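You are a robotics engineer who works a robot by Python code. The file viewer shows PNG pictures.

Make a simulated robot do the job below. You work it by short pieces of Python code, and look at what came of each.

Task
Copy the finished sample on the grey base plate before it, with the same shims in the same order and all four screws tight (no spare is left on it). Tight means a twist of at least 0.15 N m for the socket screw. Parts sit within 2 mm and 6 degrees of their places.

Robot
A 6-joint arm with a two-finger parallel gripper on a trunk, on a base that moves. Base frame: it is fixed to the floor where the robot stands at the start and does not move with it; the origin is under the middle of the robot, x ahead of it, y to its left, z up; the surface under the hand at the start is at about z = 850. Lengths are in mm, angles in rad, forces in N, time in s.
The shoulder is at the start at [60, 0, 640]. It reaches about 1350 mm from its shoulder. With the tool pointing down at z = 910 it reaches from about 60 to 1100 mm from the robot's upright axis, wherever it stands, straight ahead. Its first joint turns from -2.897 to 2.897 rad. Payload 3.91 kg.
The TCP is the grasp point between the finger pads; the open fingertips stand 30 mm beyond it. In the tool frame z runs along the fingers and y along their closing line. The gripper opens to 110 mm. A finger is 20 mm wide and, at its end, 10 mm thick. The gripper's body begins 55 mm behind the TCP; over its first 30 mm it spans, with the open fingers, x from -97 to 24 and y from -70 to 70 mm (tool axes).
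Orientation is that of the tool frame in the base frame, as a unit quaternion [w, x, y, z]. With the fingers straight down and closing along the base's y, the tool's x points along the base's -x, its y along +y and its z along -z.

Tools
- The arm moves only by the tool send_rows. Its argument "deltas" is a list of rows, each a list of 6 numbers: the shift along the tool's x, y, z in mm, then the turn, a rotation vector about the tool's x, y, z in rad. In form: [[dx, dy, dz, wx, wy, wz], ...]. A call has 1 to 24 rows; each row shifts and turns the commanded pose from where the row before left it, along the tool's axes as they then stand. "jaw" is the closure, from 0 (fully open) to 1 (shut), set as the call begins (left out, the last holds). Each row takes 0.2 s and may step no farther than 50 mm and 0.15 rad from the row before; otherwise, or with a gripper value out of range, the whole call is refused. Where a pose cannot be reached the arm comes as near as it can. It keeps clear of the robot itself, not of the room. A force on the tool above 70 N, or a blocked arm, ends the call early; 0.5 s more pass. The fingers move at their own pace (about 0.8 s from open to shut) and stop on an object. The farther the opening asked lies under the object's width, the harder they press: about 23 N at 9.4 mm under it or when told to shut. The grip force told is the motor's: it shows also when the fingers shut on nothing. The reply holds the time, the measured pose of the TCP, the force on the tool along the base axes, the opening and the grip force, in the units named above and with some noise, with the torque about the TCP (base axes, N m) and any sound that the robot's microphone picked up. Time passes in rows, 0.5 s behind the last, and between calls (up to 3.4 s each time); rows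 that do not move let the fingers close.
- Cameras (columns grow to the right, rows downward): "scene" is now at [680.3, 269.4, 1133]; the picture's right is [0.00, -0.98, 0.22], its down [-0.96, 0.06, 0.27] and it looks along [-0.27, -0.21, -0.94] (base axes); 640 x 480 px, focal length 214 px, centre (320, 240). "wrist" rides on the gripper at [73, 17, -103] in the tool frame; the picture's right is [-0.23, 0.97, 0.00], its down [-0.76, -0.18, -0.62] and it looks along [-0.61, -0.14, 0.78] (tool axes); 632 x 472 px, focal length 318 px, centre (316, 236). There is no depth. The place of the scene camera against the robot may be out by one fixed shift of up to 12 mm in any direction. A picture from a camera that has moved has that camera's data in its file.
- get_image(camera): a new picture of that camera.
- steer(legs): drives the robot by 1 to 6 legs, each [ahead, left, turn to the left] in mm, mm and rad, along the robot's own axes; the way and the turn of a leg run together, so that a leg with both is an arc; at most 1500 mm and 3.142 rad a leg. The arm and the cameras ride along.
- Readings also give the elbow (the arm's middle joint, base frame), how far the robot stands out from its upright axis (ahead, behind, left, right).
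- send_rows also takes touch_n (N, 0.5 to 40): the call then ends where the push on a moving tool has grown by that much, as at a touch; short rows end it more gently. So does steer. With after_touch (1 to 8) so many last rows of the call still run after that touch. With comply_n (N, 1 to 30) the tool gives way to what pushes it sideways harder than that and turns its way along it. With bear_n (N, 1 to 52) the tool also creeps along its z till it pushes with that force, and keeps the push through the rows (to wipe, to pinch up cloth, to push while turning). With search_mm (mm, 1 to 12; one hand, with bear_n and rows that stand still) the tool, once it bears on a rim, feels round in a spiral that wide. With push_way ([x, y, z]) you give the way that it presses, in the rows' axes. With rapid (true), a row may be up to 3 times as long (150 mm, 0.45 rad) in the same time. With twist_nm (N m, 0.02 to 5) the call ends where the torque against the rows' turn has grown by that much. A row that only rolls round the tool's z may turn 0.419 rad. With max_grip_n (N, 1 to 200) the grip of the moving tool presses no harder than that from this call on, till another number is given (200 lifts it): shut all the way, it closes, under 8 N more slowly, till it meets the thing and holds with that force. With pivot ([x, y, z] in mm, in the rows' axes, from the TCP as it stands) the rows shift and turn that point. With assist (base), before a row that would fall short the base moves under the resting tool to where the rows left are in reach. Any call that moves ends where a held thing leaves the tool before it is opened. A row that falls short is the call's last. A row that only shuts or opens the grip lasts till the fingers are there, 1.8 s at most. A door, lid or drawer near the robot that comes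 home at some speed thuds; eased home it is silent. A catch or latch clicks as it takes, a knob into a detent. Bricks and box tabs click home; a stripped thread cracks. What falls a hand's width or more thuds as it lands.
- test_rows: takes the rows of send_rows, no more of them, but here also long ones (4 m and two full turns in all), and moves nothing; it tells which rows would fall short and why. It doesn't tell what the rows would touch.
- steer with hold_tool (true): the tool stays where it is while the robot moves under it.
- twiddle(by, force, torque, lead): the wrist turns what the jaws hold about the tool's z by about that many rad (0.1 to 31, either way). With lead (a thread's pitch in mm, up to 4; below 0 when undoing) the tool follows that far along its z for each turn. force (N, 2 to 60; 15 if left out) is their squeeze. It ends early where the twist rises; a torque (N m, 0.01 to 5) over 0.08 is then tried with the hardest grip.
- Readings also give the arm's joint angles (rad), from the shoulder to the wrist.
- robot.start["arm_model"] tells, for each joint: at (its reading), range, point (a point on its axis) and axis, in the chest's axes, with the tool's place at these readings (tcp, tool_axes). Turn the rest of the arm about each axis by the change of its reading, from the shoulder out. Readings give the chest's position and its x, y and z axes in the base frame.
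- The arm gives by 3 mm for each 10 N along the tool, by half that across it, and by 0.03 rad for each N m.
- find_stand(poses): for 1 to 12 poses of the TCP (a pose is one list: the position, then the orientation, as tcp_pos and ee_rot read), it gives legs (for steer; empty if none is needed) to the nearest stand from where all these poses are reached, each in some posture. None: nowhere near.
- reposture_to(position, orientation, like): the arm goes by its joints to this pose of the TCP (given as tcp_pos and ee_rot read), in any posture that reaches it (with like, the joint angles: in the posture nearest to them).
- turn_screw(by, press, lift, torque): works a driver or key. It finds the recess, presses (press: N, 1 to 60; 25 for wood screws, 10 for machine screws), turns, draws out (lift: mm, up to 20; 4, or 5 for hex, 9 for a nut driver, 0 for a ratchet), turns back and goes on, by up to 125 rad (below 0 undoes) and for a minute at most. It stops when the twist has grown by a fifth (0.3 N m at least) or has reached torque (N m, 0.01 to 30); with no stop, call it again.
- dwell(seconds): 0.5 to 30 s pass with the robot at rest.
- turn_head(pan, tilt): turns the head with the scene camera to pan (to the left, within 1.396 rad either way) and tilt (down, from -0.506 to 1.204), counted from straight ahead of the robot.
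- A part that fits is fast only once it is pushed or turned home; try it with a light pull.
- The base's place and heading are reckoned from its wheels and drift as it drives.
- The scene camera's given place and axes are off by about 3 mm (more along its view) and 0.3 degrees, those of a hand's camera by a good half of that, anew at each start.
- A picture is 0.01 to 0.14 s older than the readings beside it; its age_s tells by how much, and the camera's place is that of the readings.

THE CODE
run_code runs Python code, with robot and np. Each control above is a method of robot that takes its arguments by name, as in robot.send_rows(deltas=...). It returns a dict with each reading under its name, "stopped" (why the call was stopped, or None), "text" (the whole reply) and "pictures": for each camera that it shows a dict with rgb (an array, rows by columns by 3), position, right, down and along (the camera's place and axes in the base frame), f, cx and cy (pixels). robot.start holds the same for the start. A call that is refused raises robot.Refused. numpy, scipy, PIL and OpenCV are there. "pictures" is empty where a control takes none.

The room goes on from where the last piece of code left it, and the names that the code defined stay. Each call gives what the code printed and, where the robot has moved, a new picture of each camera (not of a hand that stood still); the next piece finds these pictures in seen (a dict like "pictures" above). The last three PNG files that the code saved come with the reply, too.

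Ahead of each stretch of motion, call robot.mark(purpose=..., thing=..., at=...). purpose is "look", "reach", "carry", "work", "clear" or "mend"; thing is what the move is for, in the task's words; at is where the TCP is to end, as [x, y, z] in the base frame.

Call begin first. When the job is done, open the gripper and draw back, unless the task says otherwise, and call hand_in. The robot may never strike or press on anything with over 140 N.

Request:
begin()

```text
The code runs in /workdir/runs/start0.
time_s: 0.0
tcp_pos: [598.9, 292.5, 1106.3]
ee_rot: [0.0, 0.0, 1.0, -0.001]
ft_force: [0.2, -0.1, -0.2]
wrist_torque: [-0.01, -0.04, 0.01]
width: 110.1
grasp_force: 0.1
joint angles: [-0.497, 0.033, 0.0, 1.471, -0.002, 1.635, 0.497]
elbow: [117.2, 30.4, 1232.8]
robot x, y, heading: [-0.8, -0.3, -0.005]
stands out: [717.0, 305.0, 362.0, 305.0]
chest position: [62.9, 0.6, 639.6]
chest axes: [[1.0, 0.0, -0.0029], [0.0, 1.0, -0.0011], [0.0029, 0.0011, 1.0]]
head pan, tilt: [-0.218, 0.276]
at 0 s; pictures: scene, wrist
```

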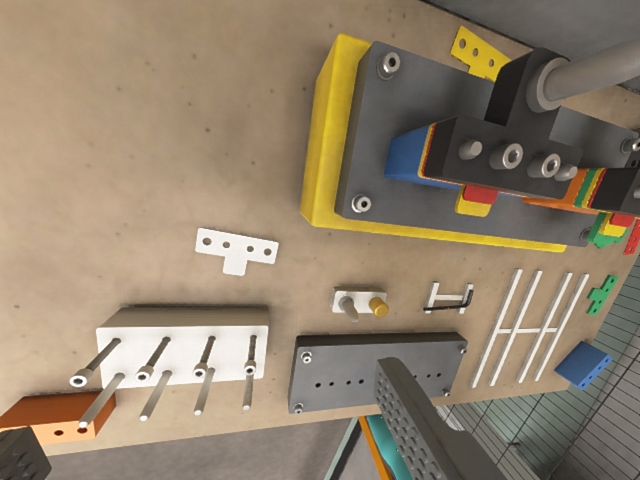

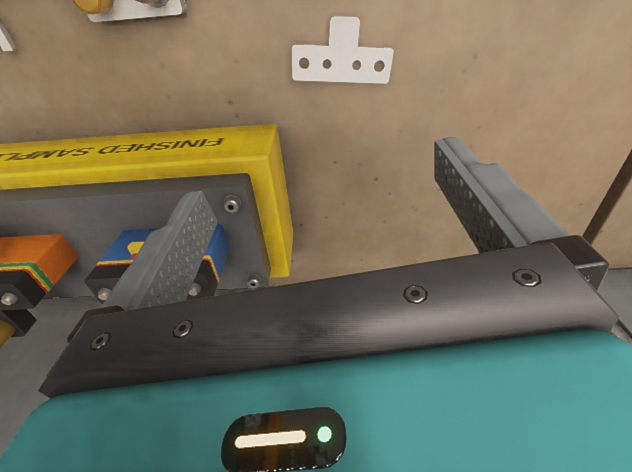

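```python
import numpy as np, cv2
from PIL import Image
s=robot.start
for k,v in s.items():
    if k!='pictures': print(k, v)
for c,p in s['pictures'].items():
    print(c,{k:v for k,v in p.items() if k!='rgb'})
im=s['pictures']['scene']['rgb']
Image.fromarray(im).resize((1920,1440),Image.LANCZOS).save('a.png')
Image.fromarray(s['pictures']['wrist']['rgb']).resize((1264,944),Image.LANCZOS).save('b.png')
print([m for m in dir(robot) if not m.startswith('_')])
```

```text
stopped None
text time_s: 0.0
tcp_pos: [598.9, 292.5, 1106.3]
ee_rot: [0.0, 0.0, 1.0, -0.001]
ft_force: [0.2, -0.1, -0.2]
wrist_torque: [-0.01, -0.04, 0.01]
width: 110.1
grasp_force: 0.1
joint angles: [-0.497, 0.033, 0.0, 1.471, -0.002, 1.635, 0.497]
elbow: [117.2, 30.4, 1232.8]
robot x, y, heading: [-0.8, -0.3, -0.005]
stands out: [717.0, 305.0, 362.0, 305.0]
chest position: [62.9, 0.6, 639.6]
chest axes: [[1.0, 0.0, -0.0029], [0.0, 1.0, -0.0011], [0.0029, 0.0011, 1.0]]
head pan, tilt: [-0.218, 0.276]
time_s 0.0
tcp_pos [598.9, 292.5, 1106.3]
ee_rot [0.0, 0.0, 1.0, -0.001]
ft_force [0.2, -0.1, -0.2]
wrist_torque [-0.01, -0.04, 0.01]
width 110.1
grasp_force 0.1
joint angles [-0.497, 0.033, 0.0, 1.471, -0.002, 1.635, 0.497]
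elbow [117.2, 30.4, 1232.8]
robot x, y, heading [-0.8, -0.3, -0.005]
stands out [717.0, 305.0, 362.0, 305.0]
chest position [62.9, 0.6, 639.6]
chest axes [[1.0, 0.0, -0.0029], [0.0, 1.0, -0.0011], [0.0029, 0.0011, 1.0]]
head pan, tilt [-0.218, 0.276]
arm_model {'at': [-0.49777, 0.03386, 0.0, 1.47114, -0.00087, 1.63485, 0.49777], 'range': [[-2.86234, 2.86234], [-1.46608, 2.05949], [0.0, 0.0], [0.03491, 2.56563], [-2.86234, 2.86234], [-2.00713, 2.00713], [-3.00197, 3.00197]], 'point': [[-1.4, -0.5, -149.3], [-1.9, -0.7, 0.7], [2.9, 2.0, 178.5], [54.7, 30.3, 591.8], [205.3, 112.3, 650.0], [531.5, 289.5, 675.6], [531.8, 289.6, 605.6]], 'axis': [[0.0029, 0.0011, -1.0], [-0.4775, 0.8786, -0.0005], [0.0, 0.0, 0.0], [-0.4775, 0.8786, -0.0005], [0.8765, 0.4764, 0.0689], [-0.4775, 0.8786, -0.0014], [0.0049, 0.0011, -1.0]], 'slides': [False, False, False, False, False, False, False], 'tcp': [532.5, 289.8, 470.6], 'tool_axes': [[-1.0, 0.0, -0.0049], [0.0, 1.0, 0.0011], [0.0049, 0.0011, -1.0]]}
scene {'position': array([ 680.3,  269.4, 1133. ]), 'right': array([ 2.000e-04, -9.760e-01,  2.177e-01]), 'down': array([-0.9622,  0.0591,  0.266 ]), 'along': array([-0.2725, -0.2095, -0.9391]), 'f': 214.5, 'cx': 320.0, 'cy': 240.0, 'age_s': 0.03}
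wrist {'position': array([ 525.6,  308.2, 1208.3]), 'right': array([ 0.2273,  0.9738, -0.0016]), 'down': array([ 0.7617, -0.1768,  0.6234]), 'along': array([ 0.6068, -0.1429, -0.782 ]), 'f': 317.7, 'cx': 316.0, 'cy': 236.0, 'age_s': 0.039}
['Refused', 'start']
at 0 s; pictures: a.png, b.png
```

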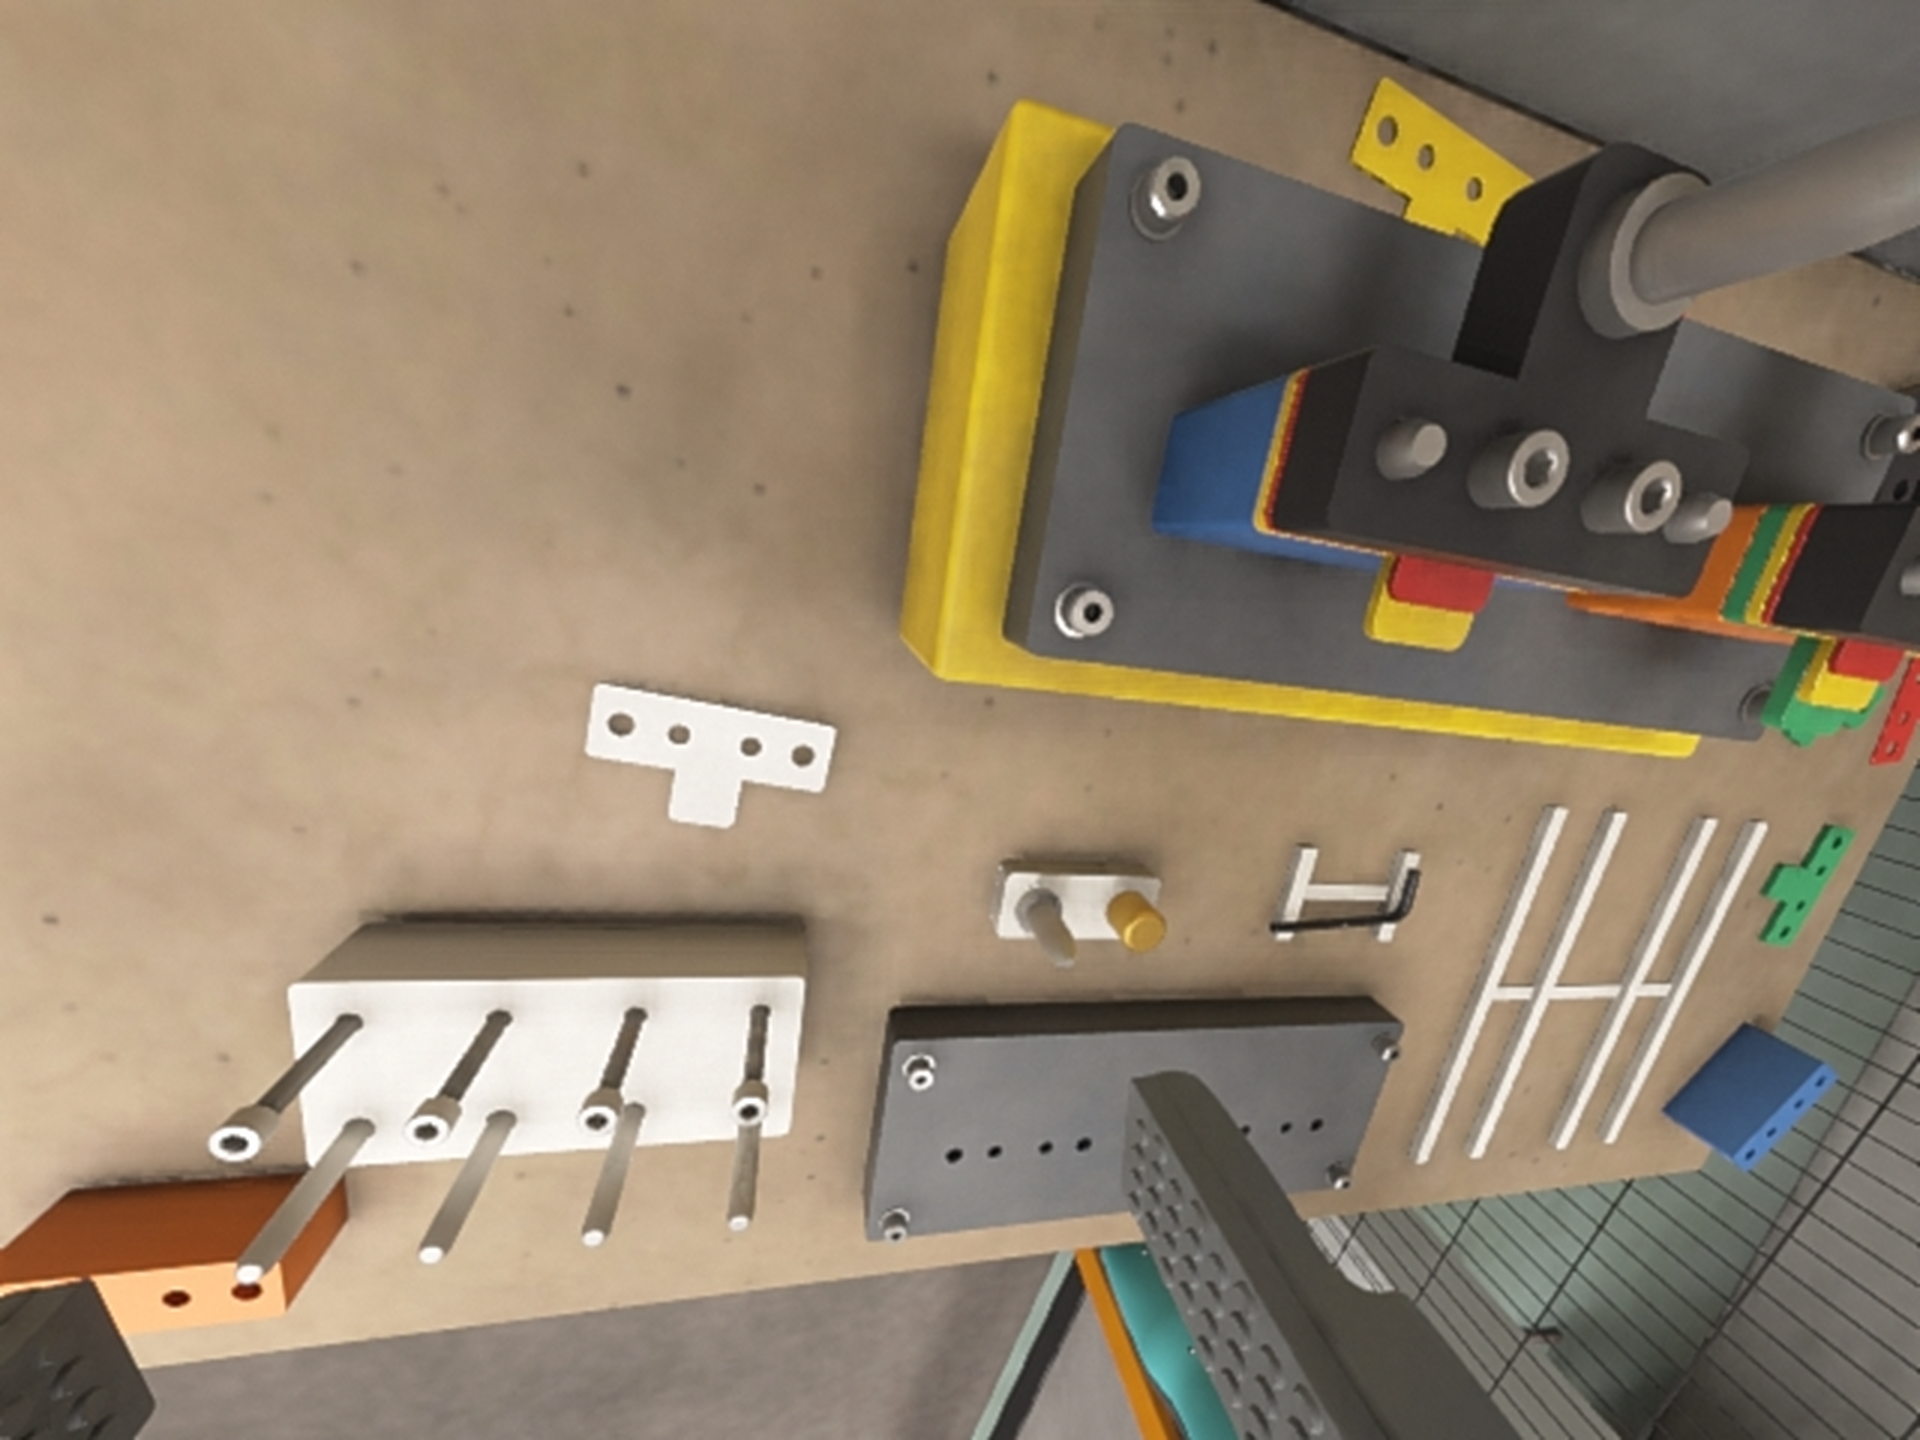

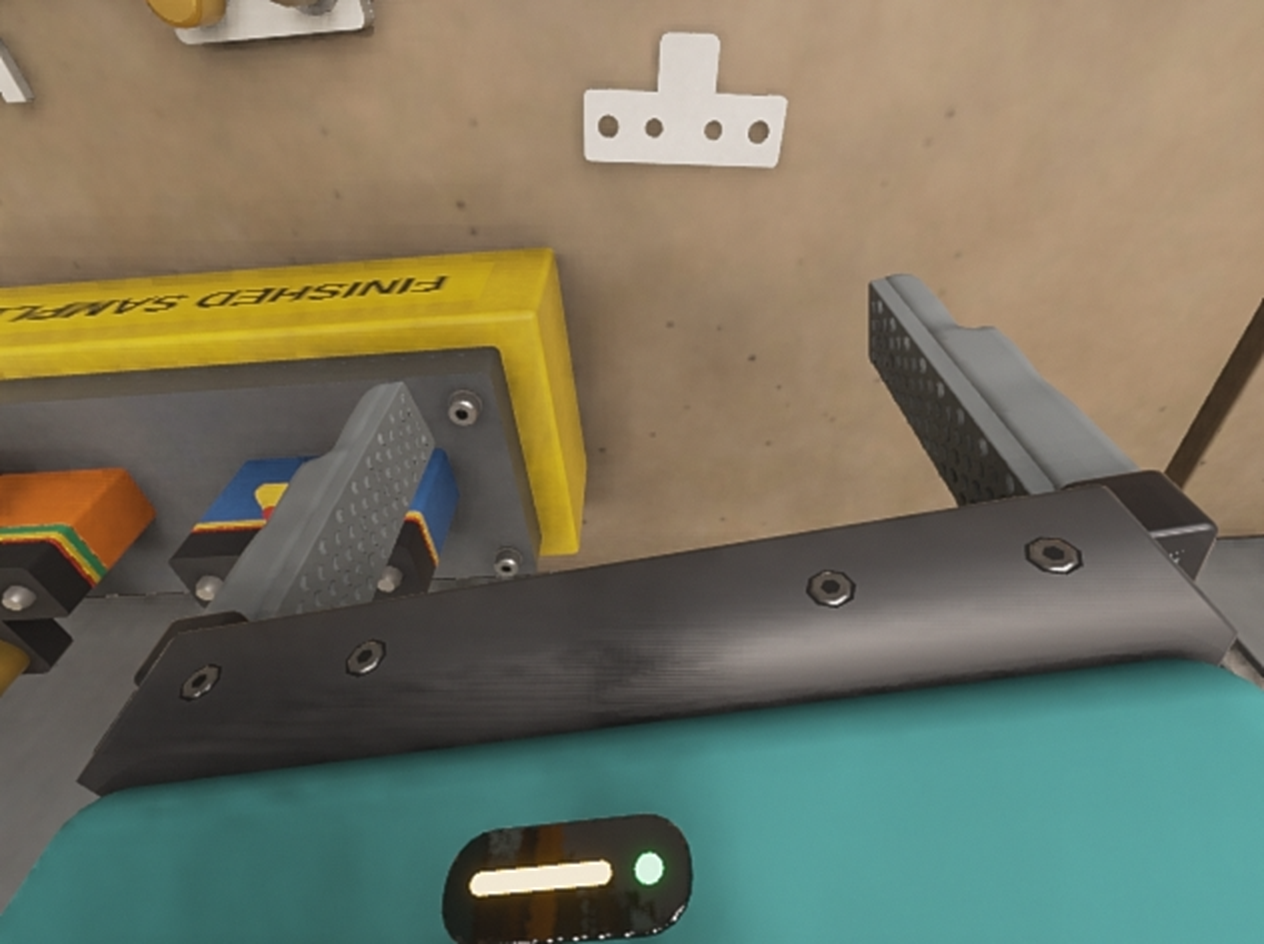

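```python
from scipy.spatial.transform import Rotation as Rot
def ray(p,u,v):
    d=np.array(p['along'])+np.array(p['right'])*(u-p['cx'])/p['f']+np.array(p['down'])*(v-p['cy'])/p['f']
    return np.array(p['position'],float),d/np.linalg.norm(d)
def onz(p,u,v,z):
    o,d=ray(p,u,v); return o+d*(z-o[2])/d[2]
def proj(p,X):
    X=np.array(X,float)-p['position']
    a=X@p['along']
    return np.stack([p['cx']+p['f']*(X@p['right'])/a, p['cy']+p['f']*(X@p['down'])/a],-1)
def tri(obs):
    A=np.zeros((3,3));b=np.zeros(3)
    for p,u,v in obs:
        o,d=ray(p,u,v);M=np.eye(3)-np.outer(d,d);A+=M;b+=M@o
    X=np.linalg.solve(A,b)
    return X,[np.round(proj(p,X)-[u,v],1).tolist() for p,u,v in obs]
np.set_printoptions(precision=2,suppress=True,linewidth=150)
S0=s['pictures']['scene'];W0=s['pictures']['wrist']
for a,b in [((620,723),(758,131)),((679,734),(713,129)),((750,746),(654,127)),((802,755),(608,125)),((1092,612),(463,409)),((1177,186),(506,567))]:
    print(tri([(S0,a[0]/3,a[1]/3),(W0,b[0]/2,b[1]/2)]))
for n,(u,v) in dict(whiteshim=(710,740),yellow=(1426,156),red=(1900,720),green=(1810,880),blue=(1700,1110),key=(1340,900),pins=(1080,900),rack=(1580,990),plate1=(890,1010),plate2=(1370,1000),holder=(580,920),orange=(200,1185),edge1=(500,1320),edge2=(1700,1170),far=(1400,50)).items():
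    print(n,onz(S0,u/3,v/3,850))
def topdown(p,z,x0,x1,y0,y1,sc=2):
    xs=np.arange(x1,x0,-1/sc);ys=np.arange(y1,y0,-1/sc)
    X,Y=np.meshgrid(xs,ys,indexing='ij')
    P=np.stack([X,Y,np.full_like(X,z)],-1)
    uv=proj(p,P).astype(np.float32)
    return cv2.remap(p['rgb'],uv[...,0]-0.5,uv[...,1]-0.5,cv2.INTER_CUBIC)
Image.fromarray(topdown(S0,850,200,1000,-600,600,1.3)).save('a.png')
```

```text
(array([604.52, 354.53, 844.02]), [[-0.9, -0.2], [-1.0, -0.1]])
(array([598.25, 331.87, 844.4 ]), [[-1.1, -0.2], [-1.3, -0.1]])
(array([590.62, 302.75, 844.32]), [[-0.9, -0.1], [-1.2, -0.0]])
(array([584.54, 280.24, 844.02]), [[-0.7, -0.1], [-1.0, 0.0]])
(array([660.74, 196.61, 966.76]), [[-1.7, -0.1], [-1.4, 0.6]])
(array([758.34, 182.77, 971.46]), [[-1.0, 0.2], [-0.5, 0.3]])
whiteshim [596.  317.2 850. ]
yellow [839.56  -0.63 850.  ]
red [ 556.27 -475.68  850.  ]
green [ 433.04 -448.01  850.  ]
blue [ 221.41 -425.86  850.  ]
key [472.12 -26.36 850.  ]
pins [494.31 140.63 850.  ]
rack [ 370.6  -246.01  850.  ]
plate1 [443.22 243.65 850.  ]
plate2 [394.66 -63.61 850.  ]
holder [516.05 380.08 850.  ]
orange [407.44 547.3  850.  ]
edge1 [289.31 450.99 850.  ]
edge2 [ 148.27 -457.06  850.  ]
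far [873.74  20.56 850.  ]
at 0 s; pictures: a.png
```

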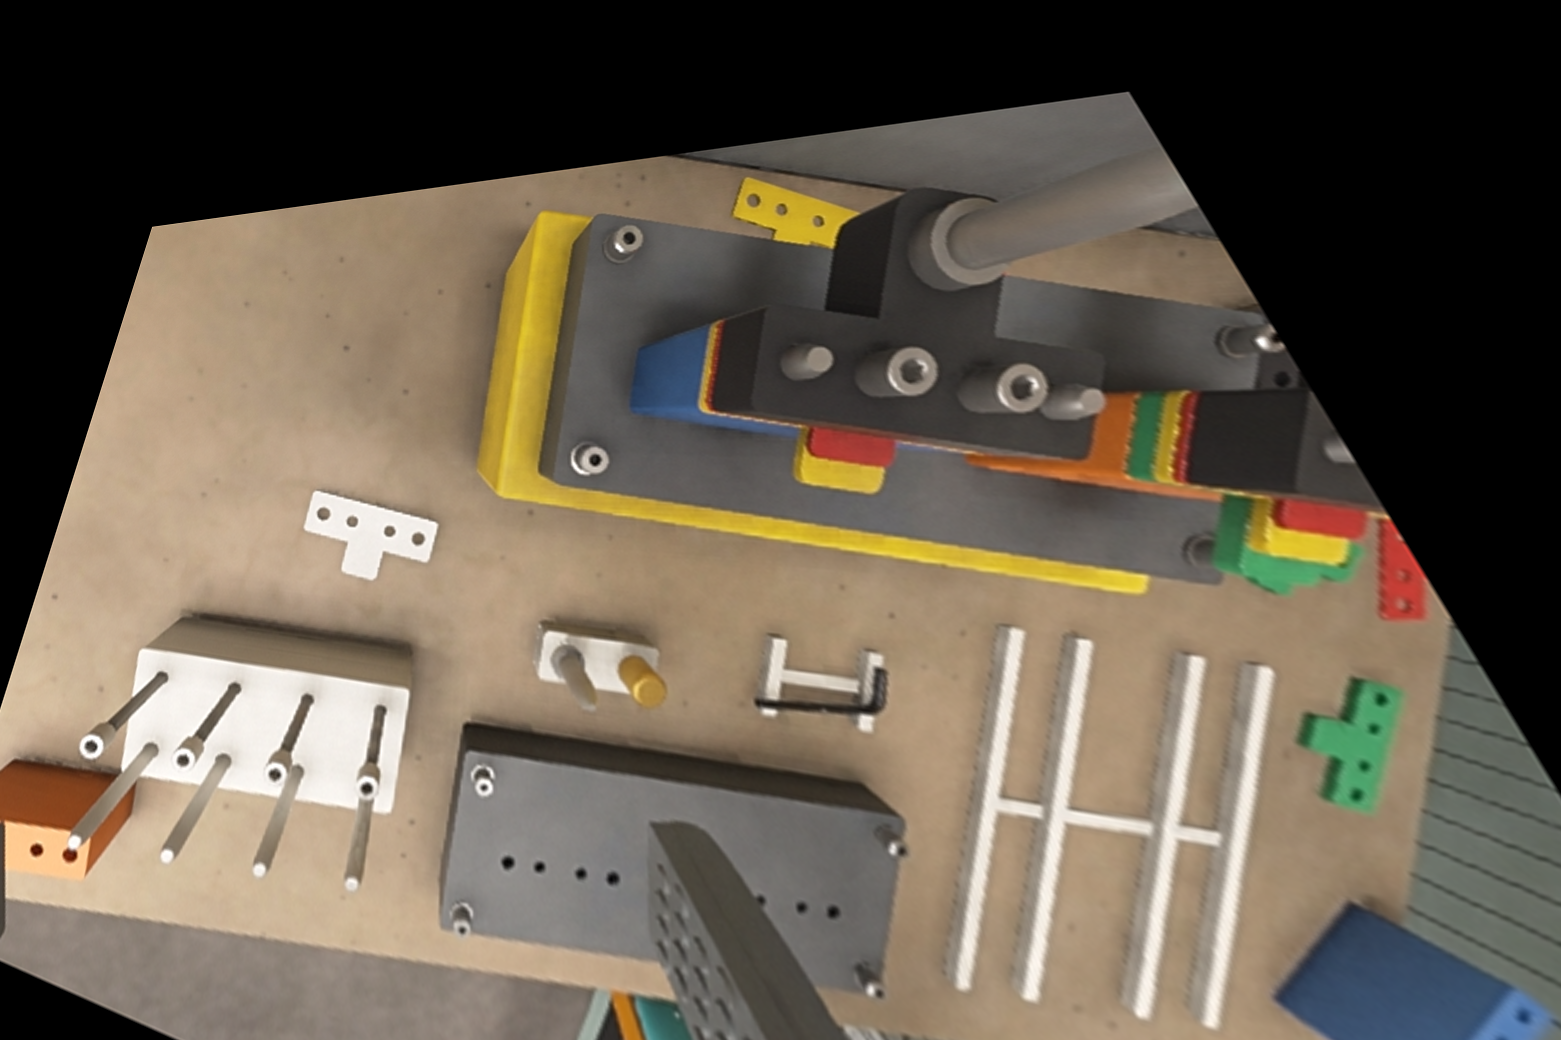

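```python
robot.mark(purpose="look",thing="parts on the bench",at=[598.9,292.5,1106.3])
r=robot.turn_head(pan=-0.40,tilt=0.10)
print(r['text'])
for c,p in r['pictures'].items():
    print(c,{k:v for k,v in p.items() if k!='rgb'})
```

```text
time_s: 1.1
tcp_pos: [599.1, 292.6, 1105.9]
ee_rot: [0.0, 0.0, 1.0, -0.001]
ft_force: [0.0, -0.2, 0.0]
wrist_torque: [0.01, -0.03, -0.01]
width: 110.1
grasp_force: 0.0
joint angles: [-0.497, 0.035, 0.0, 1.471, -0.002, 1.635, 0.497]
elbow: [120.9, 32.9, 1232.7]
robot x, y, heading: [-0.8, -0.3, -0.005]
stands out: [722.0, 305.0, 362.0, 305.0]
chest position: [62.9, 0.6, 639.6]
chest axes: [[1.0, 0.0, -0.0029], [0.0, 1.0, -0.0011], [0.0029, 0.0011, 1.0]]
head pan, tilt: [-0.398, 0.099]
at 1 s; pictures: scene, wrist
```

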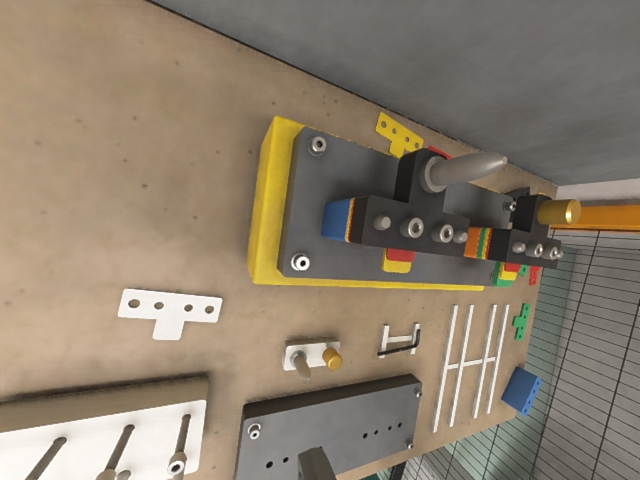

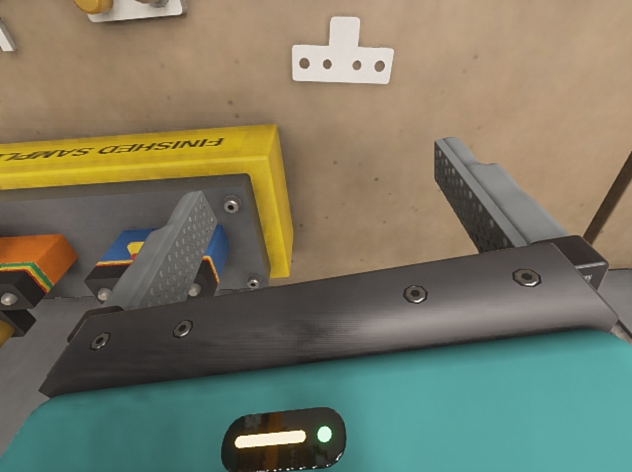

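```python
for c,p in seen.items():
    print(c,{k:v for k,v in p.items() if k!='rgb'})
S1=seen['scene']
def Rm(p): return np.stack([p['right'],p['down'],p['along']],1)
print(Rot.from_matrix(Rm(S1)@Rm(S0).T).as_rotvec())
Image.fromarray(S1['rgb']).resize((1920,1440),Image.LANCZOS).save('a.png')
```

```text
scene {'position': array([ 698.9,  251.9, 1139.2]), 'right': array([ 0.  , -0.92,  0.39]), 'down': array([-0.99,  0.04,  0.09]), 'along': array([-0.1 , -0.39, -0.92]), 'f': 214.5, 'cx': 320.0, 'cy': 240.0, 'age_s': 0.02}
wrist {'position': array([ 525.9,  308.4, 1208. ]), 'right': array([ 0.23,  0.97, -0.  ]), 'down': array([ 0.76, -0.18,  0.62]), 'along': array([ 0.61, -0.14, -0.78]), 'f': 317.7, 'cx': 316.0, 'cy': 236.0, 'age_s': 0.029}
[-0.18 -0.17  0.05]
at 1 s; pictures: a.png
```

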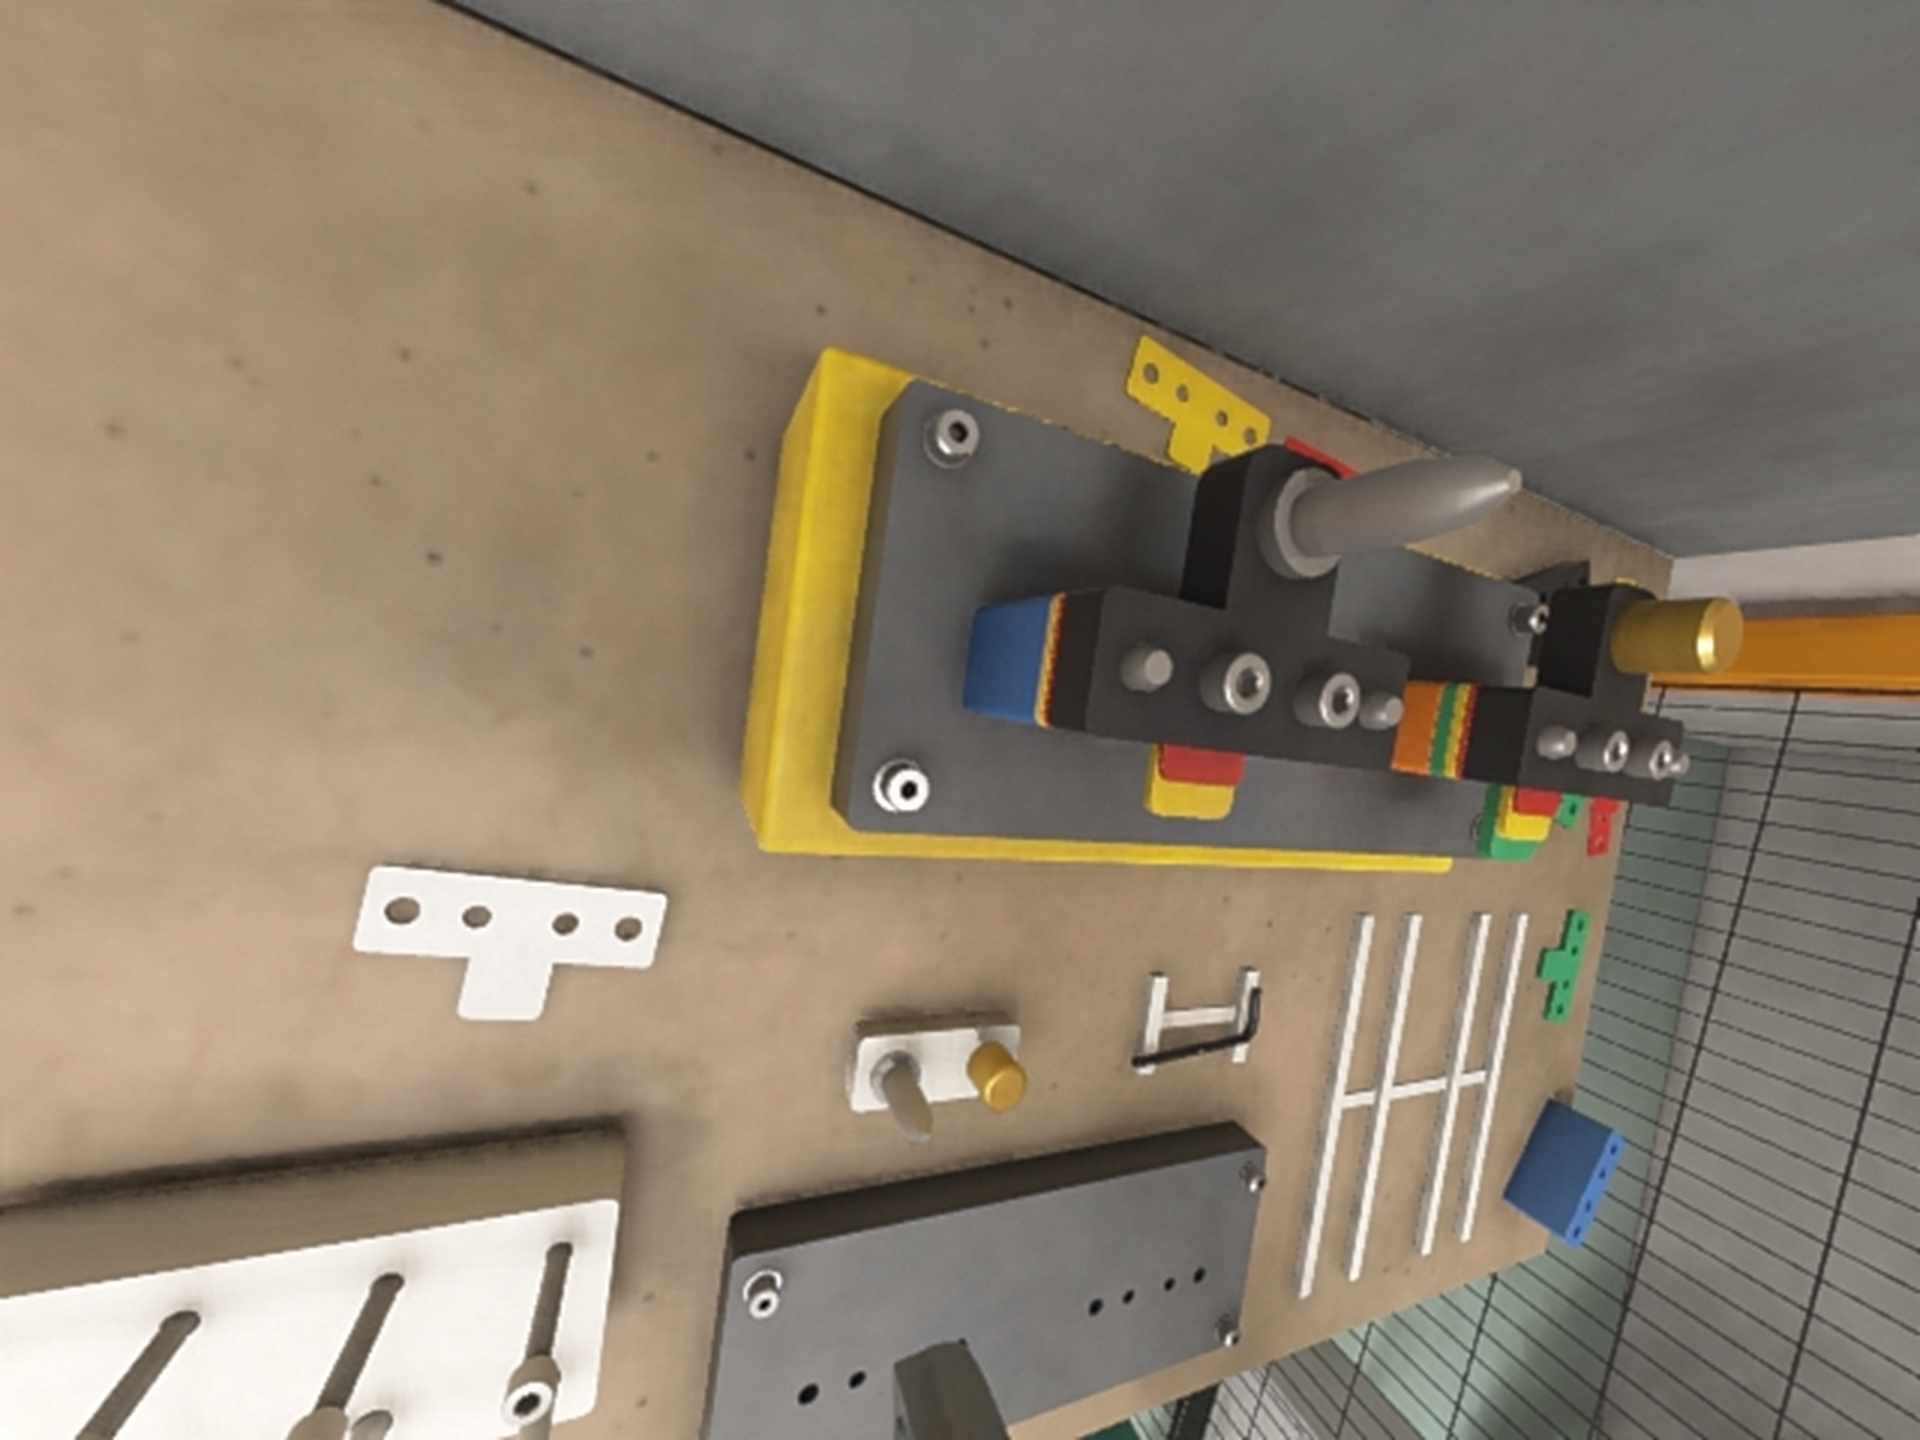

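```python
pairs={'dowelA_top':((1428,440),(1157,664)),'screwA1':((1540,466),(1247,682)),'screwA2':((1655,497),(1342,700)),'dowelA2':((1715,514),(1388,709)),
'bolt_near':((1092,612),(908,789)),'bolt_far':((1177,186),(958,432)),'wshim1':((620,723),(401,910)),'wshim4':((802,755),(628,928)),
'platehole1':((954,1155),(808,1393)),'platehole2':((994,1151),(857,1379)),'ph7':((1286,1127),(1169,1283)),'ph8':((1316,1125),(1199,1274)),'screw4':((749,1111),(530,1401)),'goldtop':((1143,931),(1003,1087)),'greytip':((1066,958),(922,1134)),
'yel1':((1387,130),(1150,372))}
for k,(a,b) in pairs.items():
    print(k,tri([(S0,a[0]/3,a[1]/3),(S1,b[0]/3,b[1]/3)]))
for z in (1080,1090,1100): print(onz(S1,1518/3,480/3,z), onz(S1,1300/3,520/3,z-50))
print(np.array(S0['position'])-100*S0['along'],np.array(S1['position'])-100*S1['along'])
```

```text
dowelA_top (array([ 697.09,  160.38, 1029.7 ]), [[0.2, 0.2], [-0.1, -0.1]])
screwA1 (array([ 692.99,  137.91, 1032.81]), [[0.0, 0.0], [-0.0, -0.0]])
screwA2 (array([ 688.07,  104.79, 1031.04]), [[0.2, 0.1], [-0.1, -0.1]])
dowelA2 (array([ 685.11,   86.55, 1030.58]), [[-0.1, -0.1], [0.1, 0.1]])
bolt_near (array([660.5 , 194.58, 965.58]), [[0.0, 0.0], [-0.0, -0.0]])
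bolt_far (array([760.92, 179.39, 966.55]), [[-0.0, -0.0], [0.0, 0.0]])
wshim1 (array([605.35, 352.19, 848.37]), [[0.1, 0.0], [-0.1, -0.0]])
wshim4 (array([583.38, 279.21, 841.65]), [[0.1, 0.1], [-0.1, -0.1]])
platehole1 (array([351.85, 212.29, 862.13]), [[0.0, 0.0], [-0.0, -0.1]])
platehole2 (array([346.18, 188.6 , 860.44]), [[0.1, 0.3], [-0.1, -0.4]])
ph7 (array([321.  ,  -2.45, 863.61]), [[-0.0, 0.0], [0.0, -0.0]])
ph8 (array([305.87, -34.35, 855.3 ]), [[0.0, 0.0], [-0.0, -0.0]])
screw4 (array([470.29, 305.13, 925.32]), [[0.1, 0.2], [-0.1, -0.3]])
goldtop (array([490.82, 118.68, 878.46]), [[0.0, 0.0], [-0.0, -0.0]])
greytip (array([497.58, 168.02, 899.6 ]), [[0.2, 0.3], [-0.2, -0.3]])
yel1 (array([853.14,  11.48, 838.88]), [[-0.1, -0.1], [0.1, 0.1]])
[ 725.09  135.82 1080.  ] [ 729.77  120.85 1030.  ]
[ 720.67  155.43 1090.  ] [ 726.94  132.85 1040.  ]
[ 716.24  175.03 1100.  ] [ 724.12  144.85 1050.  ]
[ 707.55  290.35 1226.91] [ 708.97  290.72 1230.81]
at 1 s; pictures: none, as the robot has not moved
```

```python
r=robot.turn_head(pan=0.0,tilt=0.5)
print(r['text'])
S2=robot.get_image(camera='scene')
print(S2.keys())
S2=S2['pictures']['scene']
np.set_printoptions(precision=4)
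print({k:v for k,v in S2.items() if k!='rgb'})
np.set_printoptions(precision=2)
Image.fromarray(S2['rgb']).resize((1920,1440),Image.LANCZOS).save('a.png')
```

```text
time_s: 2.4
tcp_pos: [599.1, 292.6, 1105.8]
ee_rot: [0.0, 0.0, 1.0, -0.001]
ft_force: [0.0, 0.0, 0.7]
wrist_torque: [-0.01, 0.01, -0.04]
width: 110.1
grasp_force: 0.1
joint angles: [-0.497, 0.035, 0.0, 1.471, -0.002, 1.635, 0.497]
elbow: [120.9, 32.9, 1232.7]
robot x, y, heading: [-0.8, -0.3, -0.005]
stands out: [710.0, 305.0, 362.0, 305.0]
chest position: [62.9, 0.6, 639.6]
chest axes: [[1.0, 0.0, -0.0029], [0.0, 1.0, -0.0011], [0.0029, 0.0011, 1.0]]
head pan, tilt: [0.0, 0.499]
dict_keys(['stopped', 'text', 'taken', 'pictures'])
{'position': array([ 657.3,  292.3, 1133.4]), 'right': array([ 0.    , -1.    ,  0.0021]), 'down': array([-0.8773,  0.001 ,  0.4799]), 'along': array([-0.4799, -0.0018, -0.8773]), 'f': 214.5, 'cx': 320.0, 'cy': 240.0, 'age_s': 0.027}
at 2 s; pictures: scene, wrist, a.png
```

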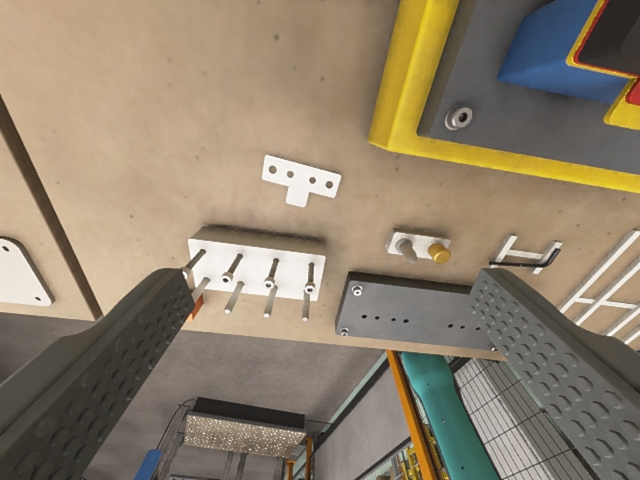

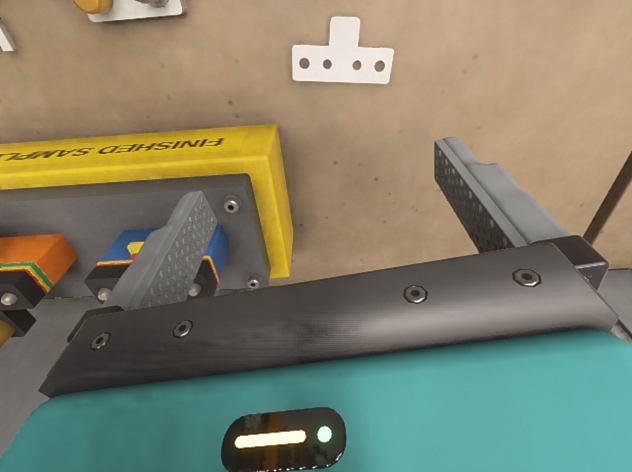

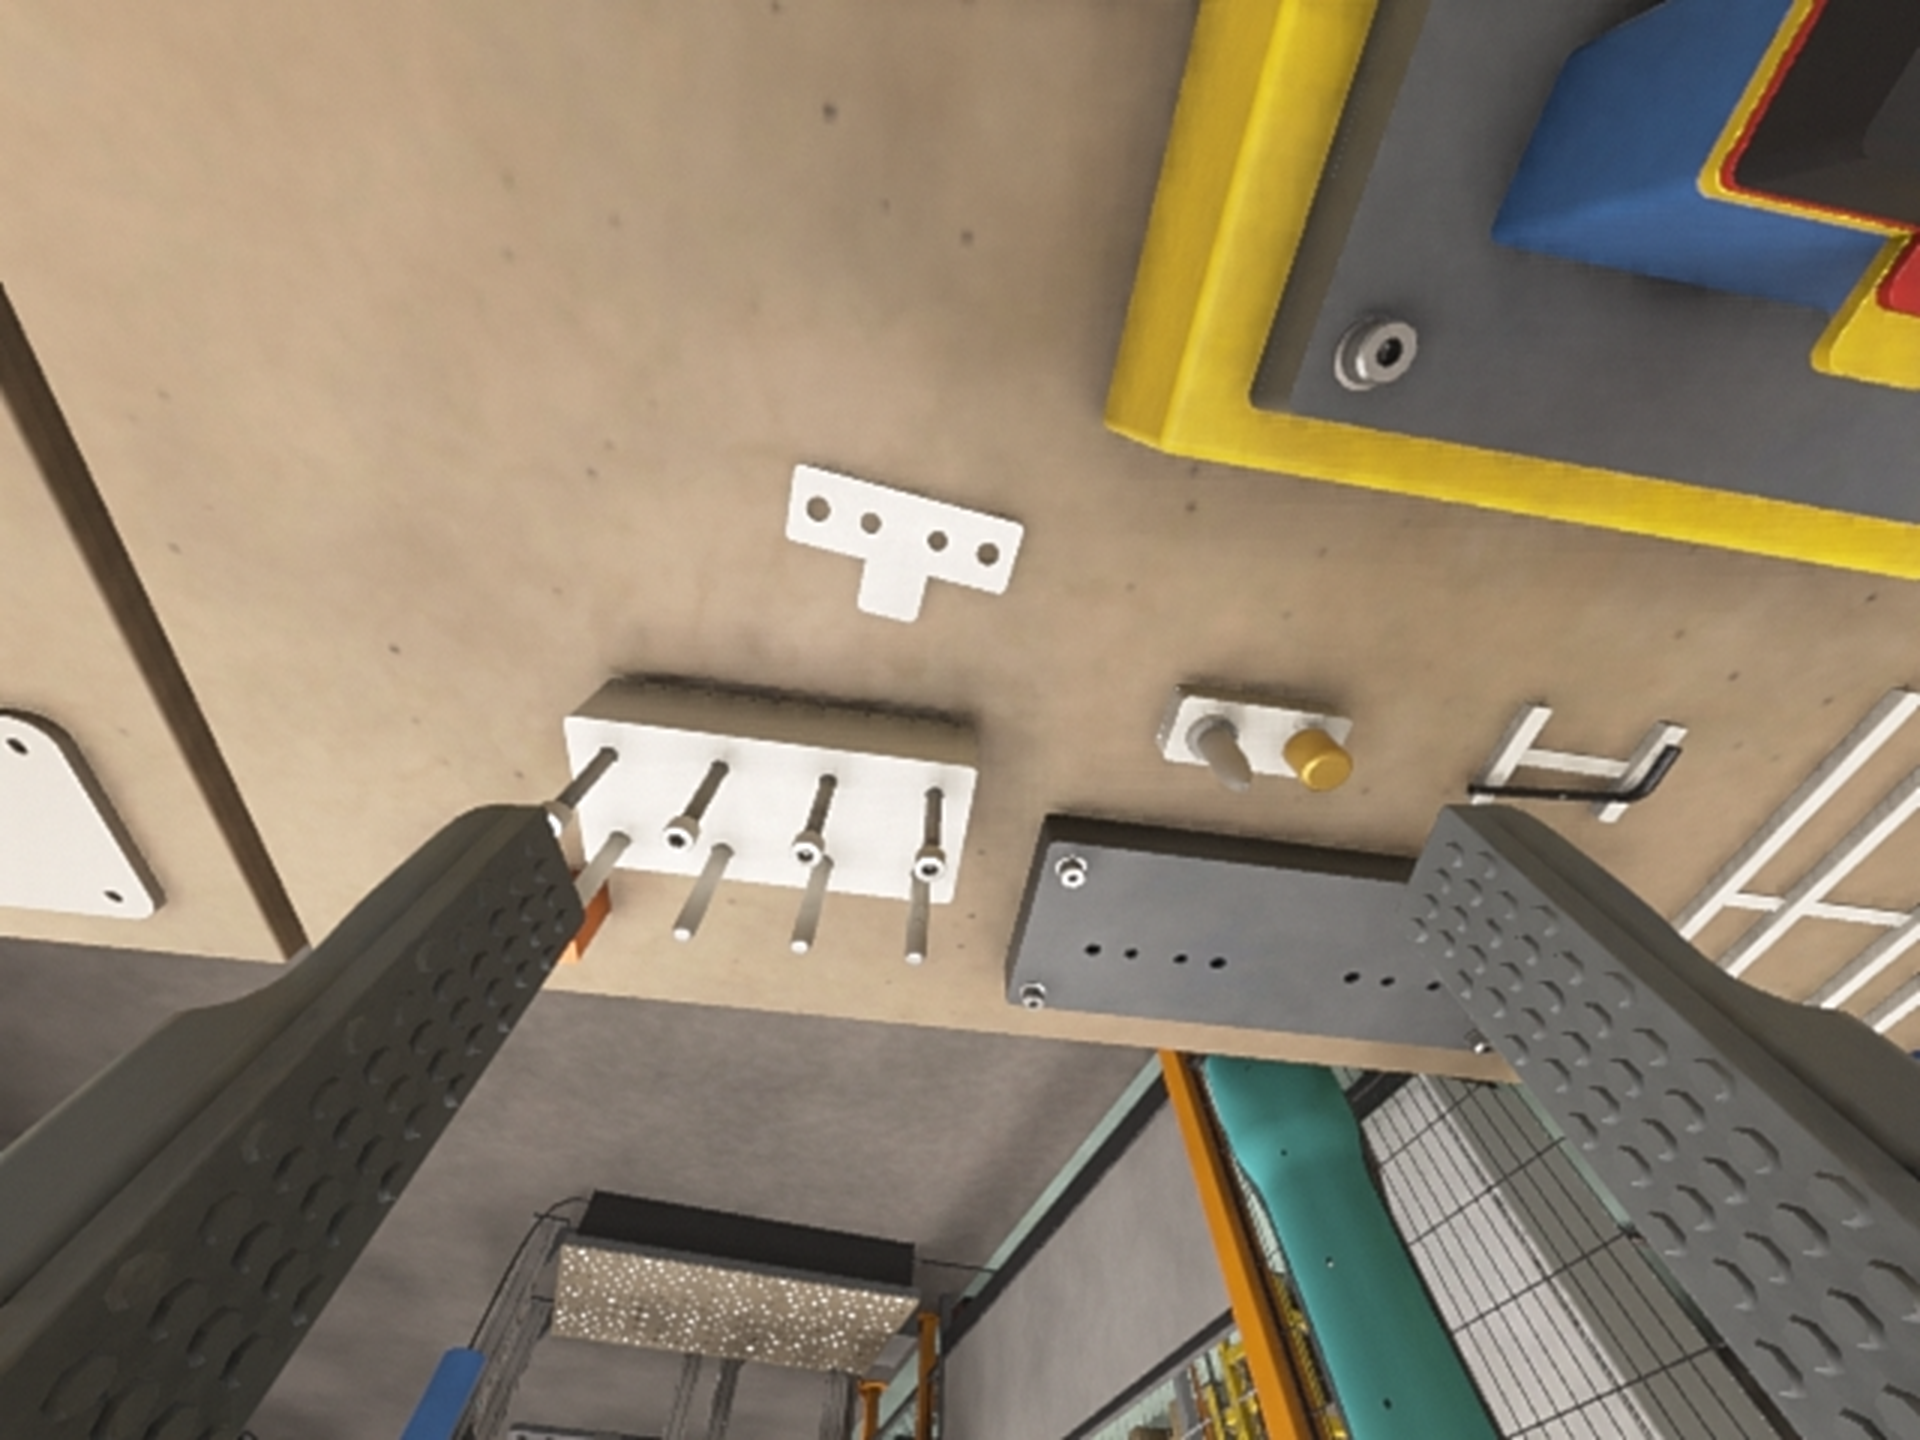

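```python
pairs={'d2':((430,1254),(682,935)),'d3':((593,1237),(800,946)),'d4':((738,1222),(914,958)),
's1':((233,1143),(549,824)),'s2':((427,1131),(677,840)),'s3':((597,1120),(805,854)),'s4':((749,1111),(929,868)),
'h1':((954,1155),(1093,949)),'h2':((994,1151),(1131,953)),'h3':((1045,1147),(1180,959)),'h4':((1084,1143),(1217,963)),'h6':((1245,1130),(1387,981)),'h7':((1286,1127),(1434,986)),
'sb4':((760,1012),(934,793)),'sb1':((351,1020),(609,752))}
for k,(a,b) in pairs.items():
    print(k,tri([(S0,a[0]/3,a[1]/3),(S2,b[0]/3,b[1]/3)]))

def q2R(q): return Rot.from_quat([q[1],q[2],q[3],q[0]]).as_matrix()
def Rdown(yaw): return Rot.from_euler('z',yaw).as_matrix()@np.diag([-1.,1,-1])
class St: pass
st=St(); st.last=r; st.cp=np.array(r['tcp_pos'],float); st.cR=q2R(r['ee_rot']); st.log=[]
def meas(r=None):
    r=r or st.last
    return np.array(r['tcp_pos'],float),q2R(r['ee_rot'])
def brief(r):
    p,R=meas(r)
    yaw=np.arctan2(-R[0,1],R[1,1])
    print('t',r['time_s'],'tcp',p,'yaw %.2f'%np.degrees(yaw),'zaxis',np.round(R[:,2],4).tolist(),'F',r['ft_force'],'T',r['wrist_torque'],'w',r['width'],'g',r['grasp_force'],'stop:',r['stopped'])
    known=('time_s','tcp_pos','ee_rot','ft_force','wrist_torque','width','grasp_force','joint angles','elbow','robot x','stands out','chest','head pan')
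    for l in r['text'].split('\n'):
        if l.strip() and not l.startswith(known): print('   >>',l)
def rows_from(poses,p0=None,R0=None):
    p=st.cp.copy() if p0 is None else p0; R=st.cR.copy() if R0 is None else R0
    rows=[]
    for P,Q in poses:
        rows.append([*(R.T@(P-p)),*Rot.from_matrix(R.T@Q).as_rotvec()]); p,R=P,Q
    return [[float(x) for x in row] for row in rows]
def path(wps,vmax=45,wmax=0.13,blend=35,end=6,p0=None,R0=None):
    """smooth path through waypoints [(pos,R)], rounded corners, eased at both ends"""
    P=[st.cp if p0 is None else p0]+[np.array(w[0],float) for w in wps]; Q=[st.cR if R0 is None else R0]+[w[1] for w in wps]
    pts=[];rots=[]
    def lerpR(A,B,t): return A@Rot.from_rotvec(t*Rot.from_matrix(A.T@B).as_rotvec()).as_matrix()
    n=len(P); L=[max(np.linalg.norm(P[i+1]-P[i]),1e-6) for i in range(n-1)]
    b=[0]+[min(blend,L[i-1]*0.45,L[i]*0.45) for i in range(1,n-1)]+[0]
    for i in range(n-1):
        t0=b[i]/L[i];t1=1-b[i+1]/L[i]
        for t in np.linspace(t0,t1,60):
            pts.append(P[i]+(P[i+1]-P[i])*t);rots.append(lerpR(Q[i],Q[i+1],t))
        if i<n-2:
            t2=b[i+1]/L[i+1];A=pts[-1];RA=rots[-1];C=P[i+1]+(P[i+2]-P[i+1])*t2;RC=lerpR(Q[i+1],Q[i+2],t2)
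            for t in np.linspace(0,1,30)[1:-1]:
                pts.append((1-t)**2*A+2*t*(1-t)*P[i+1]+t*t*C);rots.append(lerpR(lerpR(RA,Q[i+1],t),lerpR(Q[i+1],RC,t),t))
    pts=np.array(pts)
    ds=np.array([max(np.linalg.norm(pts[i+1]-pts[i]),Rot.from_matrix(rots[i].T@rots[i+1]).magnitude()*vmax/wmax,1e-9) for i in range(len(pts)-1)])
    S=np.r_[0,np.cumsum(ds)];T=S[-1]
    for N in range(1,200):
        k=np.arange(N);v=np.minimum(np.minimum(vmax,12+14*k),end+10*(N-1-k)).astype(float)
        if v.sum()>=T: break
    ss=np.cumsum(v)*T/v.sum();out=[]
    for x in ss:
        i=min(np.searchsorted(S,x,side='right')-1,len(ds)-1);t=np.clip((x-S[i])/ds[i],0,1)
        out.append((pts[i]+(pts[i+1]-pts[i])*t,lerpR(rots[i],rots[i+1],t)))
    return out
def run(poses,quiet=False,**kw):
    for i in range(0,len(poses),24):
        ch=poses[i:i+24]
        r=robot.send_rows(deltas=rows_from(ch),**kw); st.last=r
        if r['stopped'] or any(k in kw for k in('bear_n','comply_n','search_mm')):
            st.cp,st.cR=meas(r)
        else: st.cp,st.cR=ch[-1][0].copy(),ch[-1][1].copy()
        if r['stopped']: break
    if not quiet: brief(r); print('   err',meas(r)[0]-st.cp, np.round(Rot.from_matrix(meas(r)[1]@st.cR.T).as_rotvec(),4).tolist())
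    return r
def go(*wps,vmax=45,blend=35,end=6,wmax=0.13,**kw): return run(path(list(wps),vmax=vmax,blend=blend,end=end,wmax=wmax),**kw)
def jaw_for(w): return float(np.clip(1-w/110,0,1))
def snap(n=3):
    out={}
    for c in('scene','wrist'):
        ps=[robot.get_image(camera=c)['pictures'][c] for _ in range(n)]
        p=dict(ps[-1]);p['rgb']=np.mean([q['rgb'] for q in ps],0).round().astype(np.uint8)
        for k in('position','right','down','along'): p[k]=np.mean([q[k] for q in ps],0)
        p['tcp'],p['R']=meas();p['cam']=c
        out[c]=p
    st.log.append(out)
    return out['scene'],out['wrist']
def crop(p,u,v,w,h,z,name=None,marks=None,gamma=1.0):
    """enlarged crop with ticks in the picture's own pixel coordinates (edge convention)"""
    u0=int(round(u-w/2));v0=int(round(v-h/2))
    im=Image.fromarray(p['rgb']).crop((u0,v0,u0+w,v0+h)).resize((w*z,h*z),Image.BICUBIC)
    a=np.array(im)
    if gamma!=1: a=(255*(a/255.)**gamma).astype(np.uint8)
    step=10 if w<=160 else 20 if w<=330 else 50
    for x in range((u0//step+1)*step,u0+w,step):
        cv2.line(a,((x-u0)*z,0),((x-u0)*z,8),(0,255,255),1);cv2.putText(a,str(x),((x-u0)*z-12,20),0,0.4,(0,255,255),1)
    for y in range((v0//step+1)*step,v0+h,step):
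        cv2.line(a,(0,(y-v0)*z),(8,(y-v0)*z),(0,255,255),1);cv2.putText(a,str(y),(10,(y-v0)*z+4),0,0.4,(0,255,255),1)
    for m in (marks if marks is not None else []):
        if np.all(np.isfinite(m)) and np.all(np.abs(m)<5000): cv2.circle(a,(int((m[0]-u0)*z),int((m[1]-v0)*z)),1,(255,0,255),-1)
    if name: Image.fromarray(a).save(name)
    print('crop',name,'u0',u0,'v0',v0,'z',z)
    return a
def big(p,name,z=2): Image.fromarray(p['rgb']).resize((p['rgb'].shape[1]*z,p['rgb'].shape[0]*z),Image.LANCZOS).save(name)
```

```text
d2 (array([442.88, 411.87, 934.15]), [[0.1, 0.1], [-0.1, -0.1]])
d3 (array([437.  , 361.31, 935.22]), [[-0.1, -0.1], [0.0, 0.1]])
d4 (array([428.01, 312.2 , 933.99]), [[-0.0, -0.1], [0.0, 0.1]])
s1 (array([511.65, 442.3 , 945.22]), [[0.7, 0.3], [-0.4, -0.3]])
s2 (array([494.24, 403.13, 933.71]), [[-0.1, -0.1], [0.1, 0.1]])
s3 (array([486.56, 353.72, 933.24]), [[-0.2, -0.2], [0.1, 0.2]])
s4 (array([478.29, 304.24, 932.48]), [[-0.3, -0.3], [0.2, 0.3]])
h1 (array([357.23, 213.35, 866.22]), [[-0.1, -0.1], [0.1, 0.1]])
h2 (array([353.68, 190.55, 865.92]), [[-0.0, -0.1], [0.0, 0.1]])
h3 (array([345.7 , 159.52, 863.39]), [[-0.0, -0.0], [0.0, 0.0]])
h4 (array([330.75, 130.9 , 853.77]), [[-0.1, -0.1], [0.1, 0.1]])
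h6 (array([317.84,  22.17, 857.06]), [[-0.2, -0.2], [0.1, 0.2]])
h7 (array([319.88,  -3.27, 862.44]), [[-0.1, -0.1], [0.1, 0.1]])
sb4 (array([480.14, 303.81, 882.38]), [[-0.2, -0.2], [0.2, 0.2]])
sb1 (array([502.43, 452.72, 880.92]), [[-0.2, -0.1], [0.2, 0.1]])
at 2 s; pictures: none, as the robot has not moved
```

```python
YAW=np.radians(-8.2); RD=Rdown(YAW)
robot.mark(purpose="reach",thing="first dowel pin",at=[428,312,938])
r=go(([440,308,1030],RD),jaw=jaw_for(40))
S3,W3=snap()
big(S3,'a.png');big(W3,'b.png')
```

```text
t 5.1 tcp [ 440.   306.5 1028.9] yaw -7.91 zaxis [0.0021, 0.0019, -1.0] F [-0.1, 0.5, 0.5] T [0.02, 0.02, 0.04] w 40.0 g 0.1 stop: None
   >> joints allow a turn about the tool's z of: [2.094, -3.84]
   err [ 0.  -1.5 -1.1] [0.0019, -0.0021, 0.0051]
at 5 s; pictures: scene, wrist, a.png, b.png
```

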